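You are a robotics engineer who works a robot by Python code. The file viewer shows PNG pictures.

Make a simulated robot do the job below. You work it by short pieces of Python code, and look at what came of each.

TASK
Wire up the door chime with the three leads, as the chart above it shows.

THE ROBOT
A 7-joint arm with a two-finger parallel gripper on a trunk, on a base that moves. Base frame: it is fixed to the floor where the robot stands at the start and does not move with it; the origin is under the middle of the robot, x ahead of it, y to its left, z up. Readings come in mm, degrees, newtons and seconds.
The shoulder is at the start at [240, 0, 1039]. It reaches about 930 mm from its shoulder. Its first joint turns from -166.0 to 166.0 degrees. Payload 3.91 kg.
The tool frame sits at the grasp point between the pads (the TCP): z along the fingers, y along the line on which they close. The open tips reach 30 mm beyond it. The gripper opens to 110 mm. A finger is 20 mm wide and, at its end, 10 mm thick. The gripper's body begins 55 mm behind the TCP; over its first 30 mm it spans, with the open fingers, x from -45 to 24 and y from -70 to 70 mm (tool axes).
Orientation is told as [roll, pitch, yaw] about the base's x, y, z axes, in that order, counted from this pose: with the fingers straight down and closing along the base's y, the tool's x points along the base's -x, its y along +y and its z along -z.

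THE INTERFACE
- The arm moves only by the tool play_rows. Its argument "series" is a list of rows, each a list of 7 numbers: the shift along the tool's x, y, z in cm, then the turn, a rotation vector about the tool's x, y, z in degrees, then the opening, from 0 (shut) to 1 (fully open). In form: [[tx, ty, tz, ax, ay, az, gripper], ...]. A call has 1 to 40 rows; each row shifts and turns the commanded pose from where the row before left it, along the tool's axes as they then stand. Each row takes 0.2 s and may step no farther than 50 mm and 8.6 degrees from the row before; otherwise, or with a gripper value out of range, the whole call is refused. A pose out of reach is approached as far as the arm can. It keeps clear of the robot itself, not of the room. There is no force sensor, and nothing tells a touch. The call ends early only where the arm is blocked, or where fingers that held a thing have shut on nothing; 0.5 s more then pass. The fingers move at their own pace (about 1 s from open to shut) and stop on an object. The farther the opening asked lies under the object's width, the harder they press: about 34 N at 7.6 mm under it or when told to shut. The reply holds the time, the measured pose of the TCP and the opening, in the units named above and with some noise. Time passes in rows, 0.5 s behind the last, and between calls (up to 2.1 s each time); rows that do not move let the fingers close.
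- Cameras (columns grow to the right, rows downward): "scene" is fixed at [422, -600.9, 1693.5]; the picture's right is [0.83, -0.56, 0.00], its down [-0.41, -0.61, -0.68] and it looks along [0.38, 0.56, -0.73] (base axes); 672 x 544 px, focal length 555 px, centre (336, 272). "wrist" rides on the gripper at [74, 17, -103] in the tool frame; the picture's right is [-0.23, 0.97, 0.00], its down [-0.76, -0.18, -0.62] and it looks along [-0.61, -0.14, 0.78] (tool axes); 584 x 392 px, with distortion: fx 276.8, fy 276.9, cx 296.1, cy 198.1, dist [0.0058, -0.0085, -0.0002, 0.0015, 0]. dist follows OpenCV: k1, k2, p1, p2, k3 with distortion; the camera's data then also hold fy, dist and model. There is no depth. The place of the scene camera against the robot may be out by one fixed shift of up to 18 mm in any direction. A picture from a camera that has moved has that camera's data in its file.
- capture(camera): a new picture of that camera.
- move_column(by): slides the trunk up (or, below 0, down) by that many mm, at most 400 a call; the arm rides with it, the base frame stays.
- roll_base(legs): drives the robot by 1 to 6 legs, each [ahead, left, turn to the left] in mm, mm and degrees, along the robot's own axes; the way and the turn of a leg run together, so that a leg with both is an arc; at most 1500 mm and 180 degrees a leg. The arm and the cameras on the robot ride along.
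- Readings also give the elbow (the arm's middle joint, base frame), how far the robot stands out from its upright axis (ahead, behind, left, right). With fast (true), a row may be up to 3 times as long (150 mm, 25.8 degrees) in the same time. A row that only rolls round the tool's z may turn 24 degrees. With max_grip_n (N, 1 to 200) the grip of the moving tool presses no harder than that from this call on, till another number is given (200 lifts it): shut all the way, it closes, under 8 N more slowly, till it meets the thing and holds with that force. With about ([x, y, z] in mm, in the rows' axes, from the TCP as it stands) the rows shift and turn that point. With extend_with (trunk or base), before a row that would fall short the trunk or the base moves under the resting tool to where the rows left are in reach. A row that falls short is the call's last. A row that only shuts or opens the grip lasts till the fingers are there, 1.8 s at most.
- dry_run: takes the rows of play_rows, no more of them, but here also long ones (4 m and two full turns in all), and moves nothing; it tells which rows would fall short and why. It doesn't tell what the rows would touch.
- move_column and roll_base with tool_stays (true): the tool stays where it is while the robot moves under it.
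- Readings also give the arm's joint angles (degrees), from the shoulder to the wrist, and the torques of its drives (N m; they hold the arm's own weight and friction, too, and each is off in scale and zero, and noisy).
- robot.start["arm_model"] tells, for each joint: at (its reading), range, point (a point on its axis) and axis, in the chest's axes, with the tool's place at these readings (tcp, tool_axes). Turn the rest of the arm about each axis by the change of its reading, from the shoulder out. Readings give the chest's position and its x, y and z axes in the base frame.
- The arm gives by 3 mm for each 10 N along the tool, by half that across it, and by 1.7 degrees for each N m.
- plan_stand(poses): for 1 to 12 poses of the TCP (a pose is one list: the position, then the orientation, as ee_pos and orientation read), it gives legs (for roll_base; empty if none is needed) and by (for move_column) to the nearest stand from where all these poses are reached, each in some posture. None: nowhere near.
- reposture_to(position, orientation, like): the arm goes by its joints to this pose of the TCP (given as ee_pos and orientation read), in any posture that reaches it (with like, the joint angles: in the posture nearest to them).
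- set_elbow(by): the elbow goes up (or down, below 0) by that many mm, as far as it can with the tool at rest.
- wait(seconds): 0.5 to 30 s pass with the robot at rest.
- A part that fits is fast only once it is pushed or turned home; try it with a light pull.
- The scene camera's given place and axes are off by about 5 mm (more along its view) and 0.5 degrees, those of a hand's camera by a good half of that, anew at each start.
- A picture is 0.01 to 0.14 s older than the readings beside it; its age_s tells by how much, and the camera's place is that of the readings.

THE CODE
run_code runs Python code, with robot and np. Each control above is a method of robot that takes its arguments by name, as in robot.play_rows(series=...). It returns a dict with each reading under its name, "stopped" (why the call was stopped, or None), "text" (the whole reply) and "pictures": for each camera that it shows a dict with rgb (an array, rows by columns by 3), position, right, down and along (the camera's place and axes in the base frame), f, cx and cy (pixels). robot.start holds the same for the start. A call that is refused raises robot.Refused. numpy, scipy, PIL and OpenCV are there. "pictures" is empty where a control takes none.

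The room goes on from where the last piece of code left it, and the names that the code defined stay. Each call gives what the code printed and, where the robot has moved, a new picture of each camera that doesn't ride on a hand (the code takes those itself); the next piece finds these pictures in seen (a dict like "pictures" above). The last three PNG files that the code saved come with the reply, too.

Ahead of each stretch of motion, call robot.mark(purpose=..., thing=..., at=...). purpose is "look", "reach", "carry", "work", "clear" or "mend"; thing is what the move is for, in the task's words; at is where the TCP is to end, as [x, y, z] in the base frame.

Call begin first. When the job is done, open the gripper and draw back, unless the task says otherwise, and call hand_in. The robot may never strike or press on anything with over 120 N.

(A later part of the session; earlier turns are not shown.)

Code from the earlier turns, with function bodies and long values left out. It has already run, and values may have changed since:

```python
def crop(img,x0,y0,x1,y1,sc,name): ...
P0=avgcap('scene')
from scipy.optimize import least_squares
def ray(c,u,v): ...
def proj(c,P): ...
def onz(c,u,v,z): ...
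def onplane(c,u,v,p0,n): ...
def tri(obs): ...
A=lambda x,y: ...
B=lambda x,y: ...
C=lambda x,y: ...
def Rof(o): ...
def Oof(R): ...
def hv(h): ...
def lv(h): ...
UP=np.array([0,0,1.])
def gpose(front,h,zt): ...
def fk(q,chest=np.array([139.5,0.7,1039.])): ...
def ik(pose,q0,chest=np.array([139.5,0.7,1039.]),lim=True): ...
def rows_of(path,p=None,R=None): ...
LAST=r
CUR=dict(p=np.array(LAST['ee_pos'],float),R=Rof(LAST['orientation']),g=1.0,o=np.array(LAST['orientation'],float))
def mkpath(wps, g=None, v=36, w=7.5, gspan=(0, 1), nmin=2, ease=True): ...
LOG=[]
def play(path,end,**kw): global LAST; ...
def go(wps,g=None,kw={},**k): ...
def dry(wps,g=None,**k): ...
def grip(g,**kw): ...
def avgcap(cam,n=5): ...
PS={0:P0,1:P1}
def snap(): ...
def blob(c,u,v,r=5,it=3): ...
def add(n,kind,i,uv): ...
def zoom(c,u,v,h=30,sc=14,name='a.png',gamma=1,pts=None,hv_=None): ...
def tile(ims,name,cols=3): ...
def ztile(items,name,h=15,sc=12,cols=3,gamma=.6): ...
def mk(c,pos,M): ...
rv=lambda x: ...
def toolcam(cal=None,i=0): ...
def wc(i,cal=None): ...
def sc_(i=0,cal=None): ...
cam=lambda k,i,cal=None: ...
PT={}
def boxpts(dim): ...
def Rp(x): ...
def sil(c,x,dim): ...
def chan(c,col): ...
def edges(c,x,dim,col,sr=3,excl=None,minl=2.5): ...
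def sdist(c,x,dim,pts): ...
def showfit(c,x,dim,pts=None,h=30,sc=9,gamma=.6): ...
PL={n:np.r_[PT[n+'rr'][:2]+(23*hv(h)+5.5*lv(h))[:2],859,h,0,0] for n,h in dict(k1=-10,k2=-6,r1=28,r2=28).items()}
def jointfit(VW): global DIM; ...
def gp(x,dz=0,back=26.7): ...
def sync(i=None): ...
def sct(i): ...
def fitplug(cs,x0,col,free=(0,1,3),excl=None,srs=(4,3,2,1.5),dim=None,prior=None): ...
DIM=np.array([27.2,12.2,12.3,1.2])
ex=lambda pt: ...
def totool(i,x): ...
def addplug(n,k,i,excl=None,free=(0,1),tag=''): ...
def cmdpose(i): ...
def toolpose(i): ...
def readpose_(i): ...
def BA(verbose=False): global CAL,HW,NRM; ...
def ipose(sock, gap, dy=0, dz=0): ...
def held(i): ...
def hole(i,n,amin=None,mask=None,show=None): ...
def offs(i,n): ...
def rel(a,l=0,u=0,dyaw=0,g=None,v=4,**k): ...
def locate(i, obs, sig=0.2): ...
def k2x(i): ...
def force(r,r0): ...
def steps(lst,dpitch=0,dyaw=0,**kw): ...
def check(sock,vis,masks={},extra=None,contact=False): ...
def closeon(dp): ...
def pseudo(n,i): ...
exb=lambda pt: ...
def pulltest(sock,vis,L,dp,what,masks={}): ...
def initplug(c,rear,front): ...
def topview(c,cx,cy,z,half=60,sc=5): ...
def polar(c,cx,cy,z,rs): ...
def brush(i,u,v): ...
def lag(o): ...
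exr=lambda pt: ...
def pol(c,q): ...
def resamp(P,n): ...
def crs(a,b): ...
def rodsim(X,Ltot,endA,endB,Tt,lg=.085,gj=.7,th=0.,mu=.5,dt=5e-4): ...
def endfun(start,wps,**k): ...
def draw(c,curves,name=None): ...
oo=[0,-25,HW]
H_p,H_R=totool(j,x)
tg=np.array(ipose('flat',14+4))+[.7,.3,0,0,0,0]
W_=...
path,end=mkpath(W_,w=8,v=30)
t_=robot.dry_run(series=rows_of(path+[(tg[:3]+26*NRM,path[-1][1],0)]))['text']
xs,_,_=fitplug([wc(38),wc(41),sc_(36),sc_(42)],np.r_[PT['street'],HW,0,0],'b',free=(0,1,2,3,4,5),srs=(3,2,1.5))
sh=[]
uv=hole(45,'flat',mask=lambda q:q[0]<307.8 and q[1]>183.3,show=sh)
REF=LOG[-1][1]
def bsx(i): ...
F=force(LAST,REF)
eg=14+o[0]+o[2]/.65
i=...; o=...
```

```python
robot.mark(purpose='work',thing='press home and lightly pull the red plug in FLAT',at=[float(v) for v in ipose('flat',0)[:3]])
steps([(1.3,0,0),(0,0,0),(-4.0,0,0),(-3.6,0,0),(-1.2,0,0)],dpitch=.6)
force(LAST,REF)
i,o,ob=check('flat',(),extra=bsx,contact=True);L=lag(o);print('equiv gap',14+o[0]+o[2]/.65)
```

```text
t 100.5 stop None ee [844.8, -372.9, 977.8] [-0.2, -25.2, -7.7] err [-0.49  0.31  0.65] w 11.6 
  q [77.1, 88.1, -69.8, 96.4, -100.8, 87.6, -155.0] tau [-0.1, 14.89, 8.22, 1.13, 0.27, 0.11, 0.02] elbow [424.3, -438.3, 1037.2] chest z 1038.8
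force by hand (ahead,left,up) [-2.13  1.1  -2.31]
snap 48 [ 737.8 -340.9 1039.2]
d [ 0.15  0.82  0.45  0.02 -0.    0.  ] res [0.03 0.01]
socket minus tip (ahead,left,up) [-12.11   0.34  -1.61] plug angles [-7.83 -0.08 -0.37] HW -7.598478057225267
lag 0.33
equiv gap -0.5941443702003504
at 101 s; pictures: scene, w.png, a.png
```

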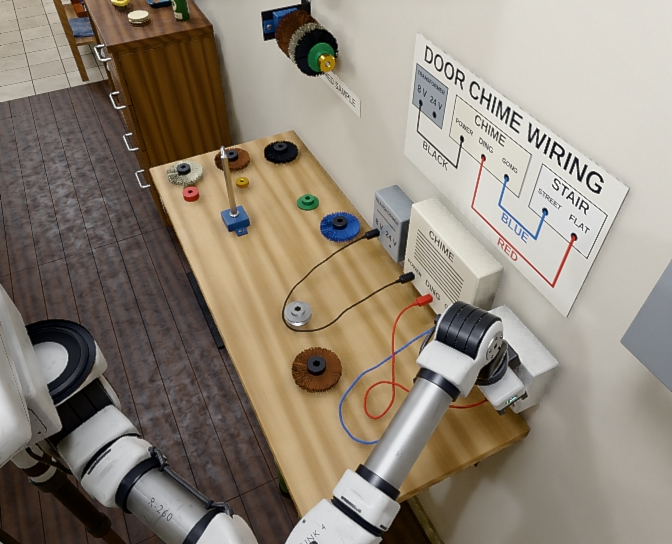

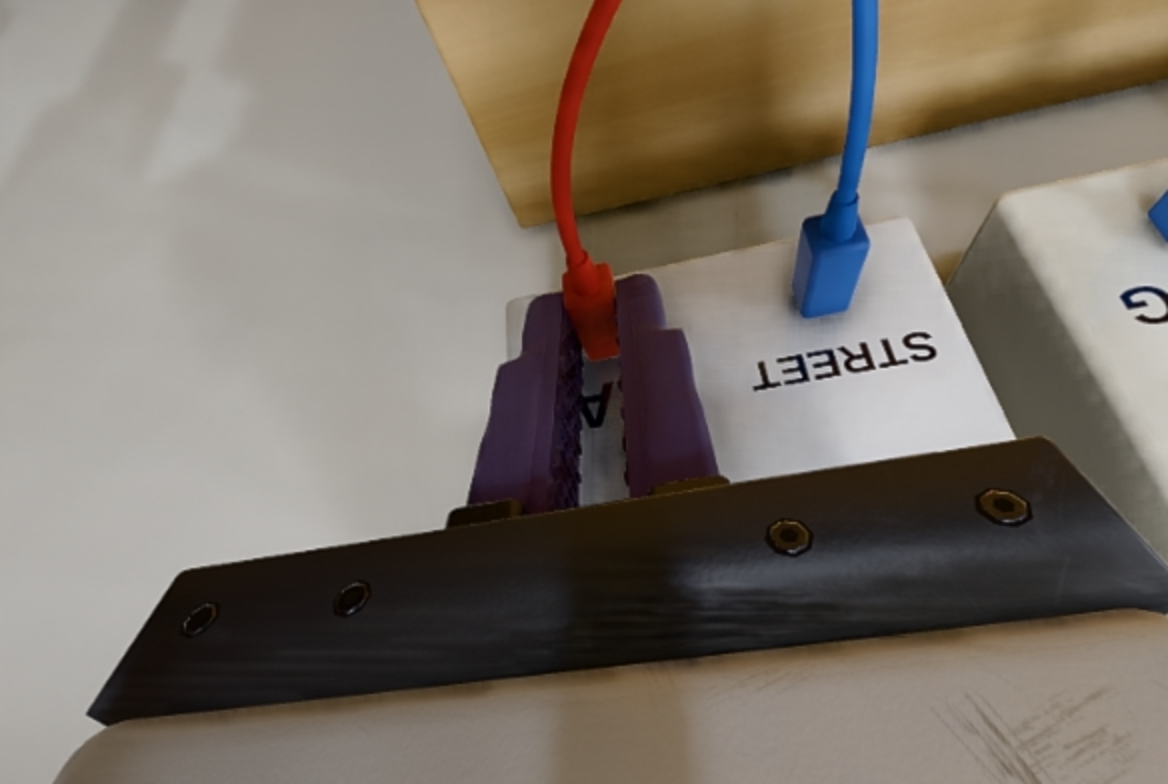

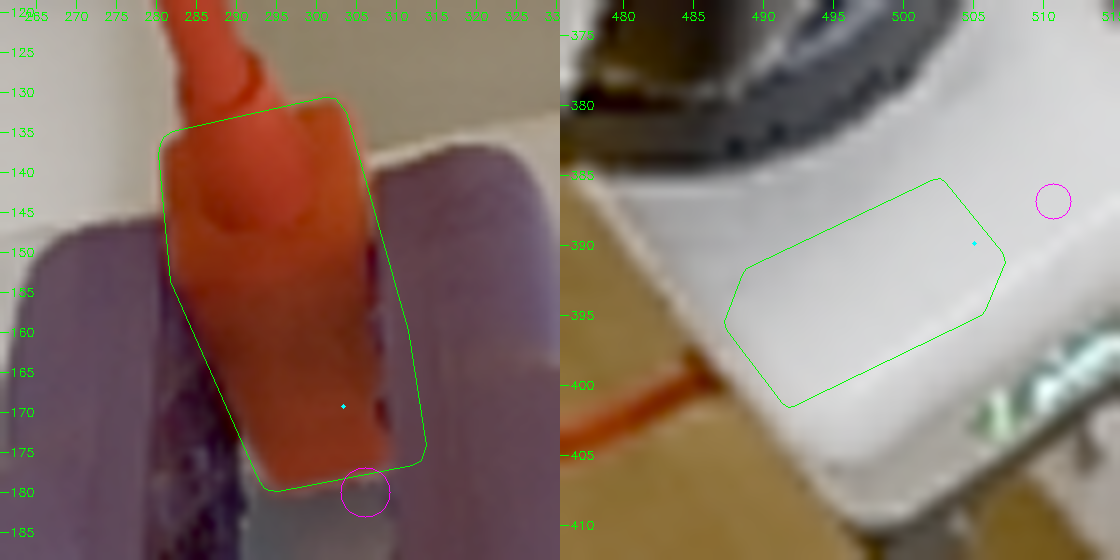

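```python
p=CUR['p'];wps=[list(p-12*NRM+22*UP)+oo,[780,-350,1050]+oo,[700,-310,1080]+oo]
path,end=mkpath(wps);t_=robot.dry_run(series=rows_of(path))['text'];print(t_);assert t_.startswith('every')
robot.mark(purpose='clear',thing='red plug in FLAT',at=[700.,-310.,1080.])
steps([(1,0,0),(0,0,0,.29)])
go(wps,g=1.0,gspan=(.3,.9))
i=snap()
ims=[]
for n,col in(('v8','k'),('power','k'),('ding','r'),('gong','b'),('street','b'),('flat','r')):
    x0=np.r_[PT[n],HW,0,0];c=sc_(i)
    for sr in(2,1.5):
        E=edges(c,x0,DIM,col,sr)
        r=least_squares(lambda y:np.r_[sdist(c,np.r_[PT[n]-y[0]*NRM,HW+y[1],0,y[2]],DIM,E)-y[3],y[1]*.1,y[2]*.01],[0,0,0,0],loss='soft_l1',f_scale=.3);x0=np.r_[PT[n]-r.x[0]*NRM,HW+r.x[1],0,r.x[2]]
    print(n,'gap,yaw,roll',r.x);ims.append(showfit(c,x0,DIM,E,h=18,sc=10))
tile(ims,'a.png',3)
brush(48,315.4,363)
for nm,(u,v) in dict(pulley=(297.2,308.4),blueb=(339.2,220.1),green=(307.5,198)).items(): print(nm,np.array(blob(PS[48],u,v,r=4))-blob(P0,u,v,r=4))
tile([topview(sc_(k),*q,z,half=50,sc=5) for q,z in(((718.5,-3.8),875),((681,-129),876)) for k in(0,48)],'c.png',2)
```

```text
every row is in reach
t 101.2 stop None ee [845.8, -372.0, 976.9] [0.1, -24.8, -7.7] err [-0.48  1.34 -0.25] w 31.7 
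  q [76.9, 88.1, -69.9, 96.1, -100.6, 87.7, -155.0] tau [-1.11, 15.82, 9.44, 0.2, -0.18, -0.35, -0.07] elbow [428.6, -436.8, 1039.0] chest z 1038.8
t 103.3 stop None ee [696.7, -311.9, 1079.2] [0.1, -24.9, -7.7] err [-3.3 -1.9 -0.8] w 110.1 
  q [92.0, 95.9, -56.0, 118.9, -82.7, 96.5, -142.9] tau [-0.45, 12.31, 7.53, -2.94, -0.24, -0.33, 0.05] elbow [330.8, -451.7, 1097.0] chest z 1039.2
snap 49 [ 591.2 -278.6 1141.1]
v8 gap,yaw,roll [  0.2    1.49 -16.22  -0.03]
power gap,yaw,roll [ 0.01  1.31 -1.12 -0.14]
ding gap,yaw,roll [ 0.14  1.81  3.73 -0.13]
gong gap,yaw,roll [-0.2   1.52 -1.04 -0.21]
street gap,yaw,roll [ 0.01  0.28  3.78 -0.07]
flat gap,yaw,roll [ 0.18 -0.32 -1.11 -0.09]
brush [ 681.04 -129.51  876.45] shift [ 0.5 -1.6 -0. ] 1.678284174480174
turn [ 0 -1  1 -2  2 48] [0.8  0.74 0.65 0.49 0.36 0.3 ]
pulley [0.01 0.  ]
blueb [0.01 0.01]
green [ 0.01 -0.01]
at 103 s; pictures: scene, w.png, a.png, c.png
```

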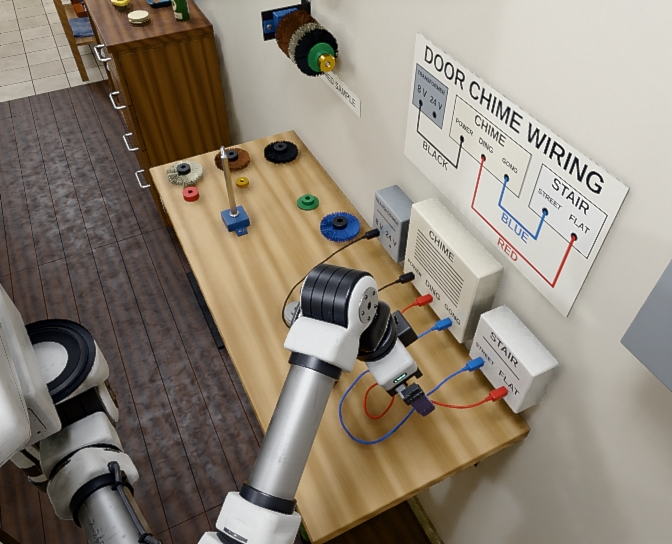

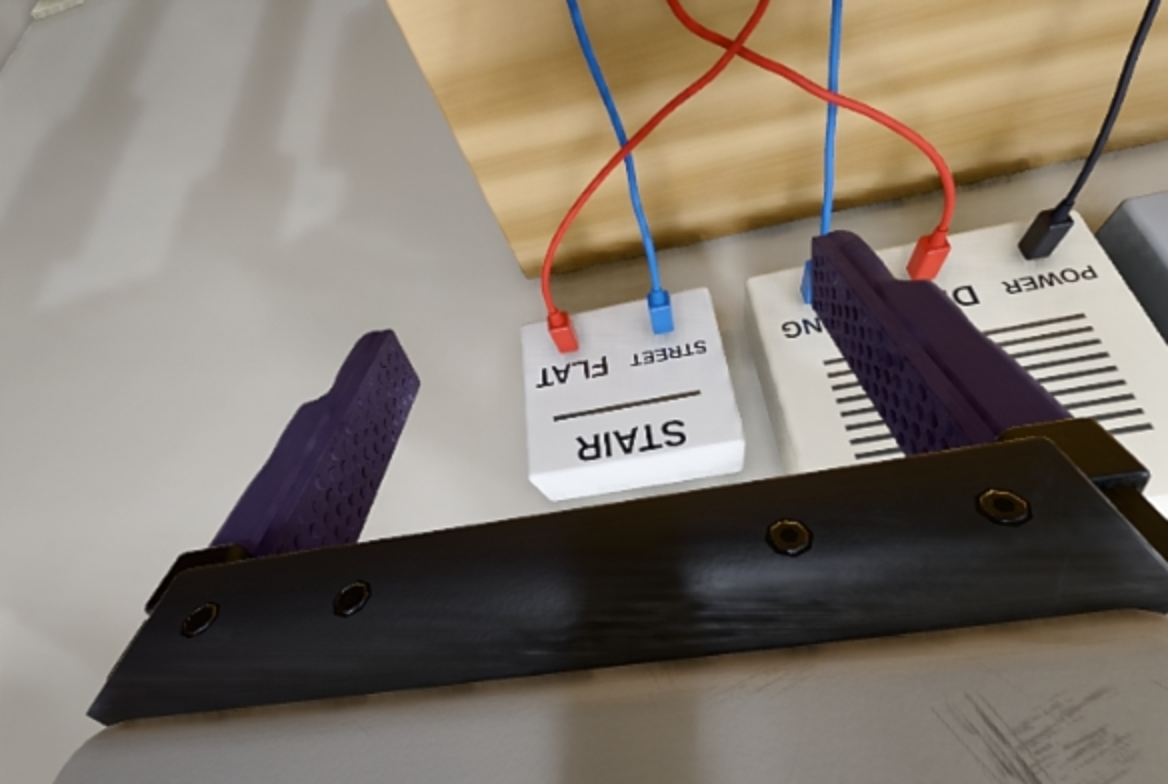

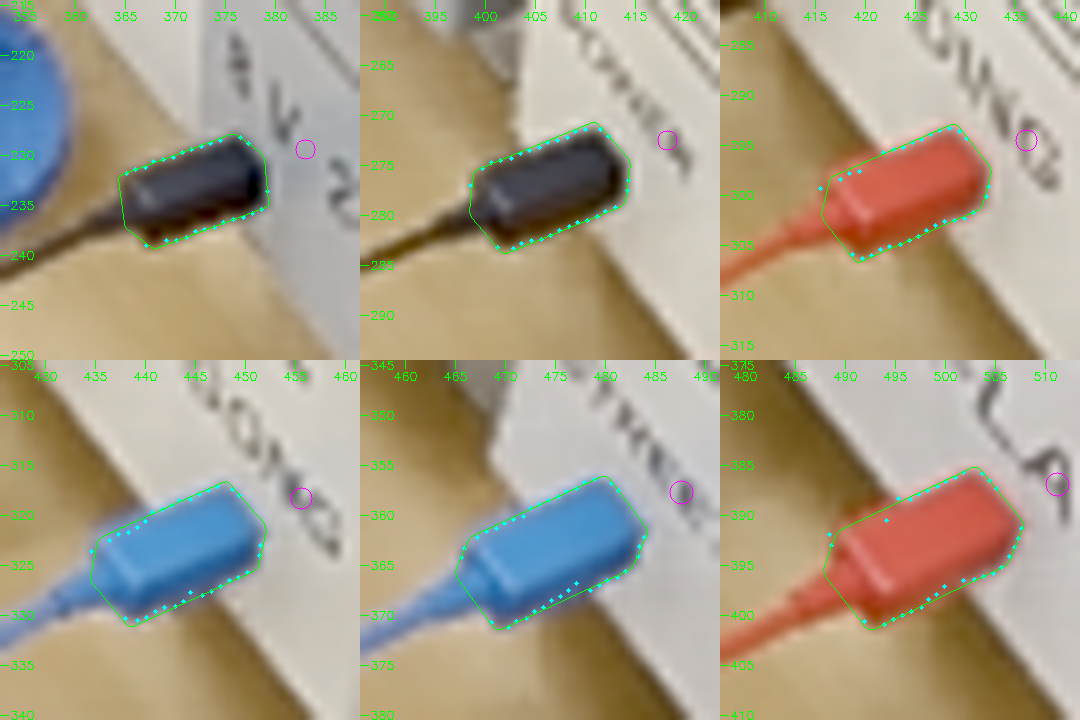

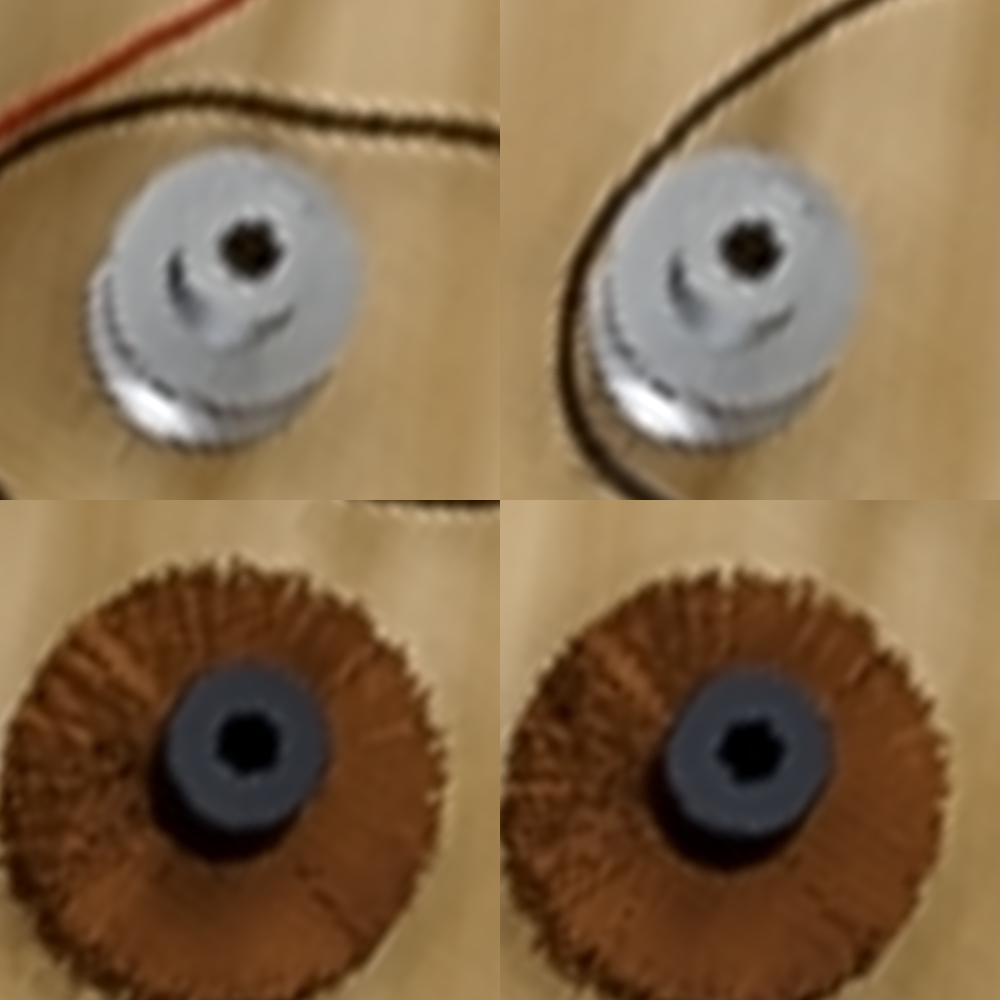

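Request:
hand_in()

```text
Handed in.
```

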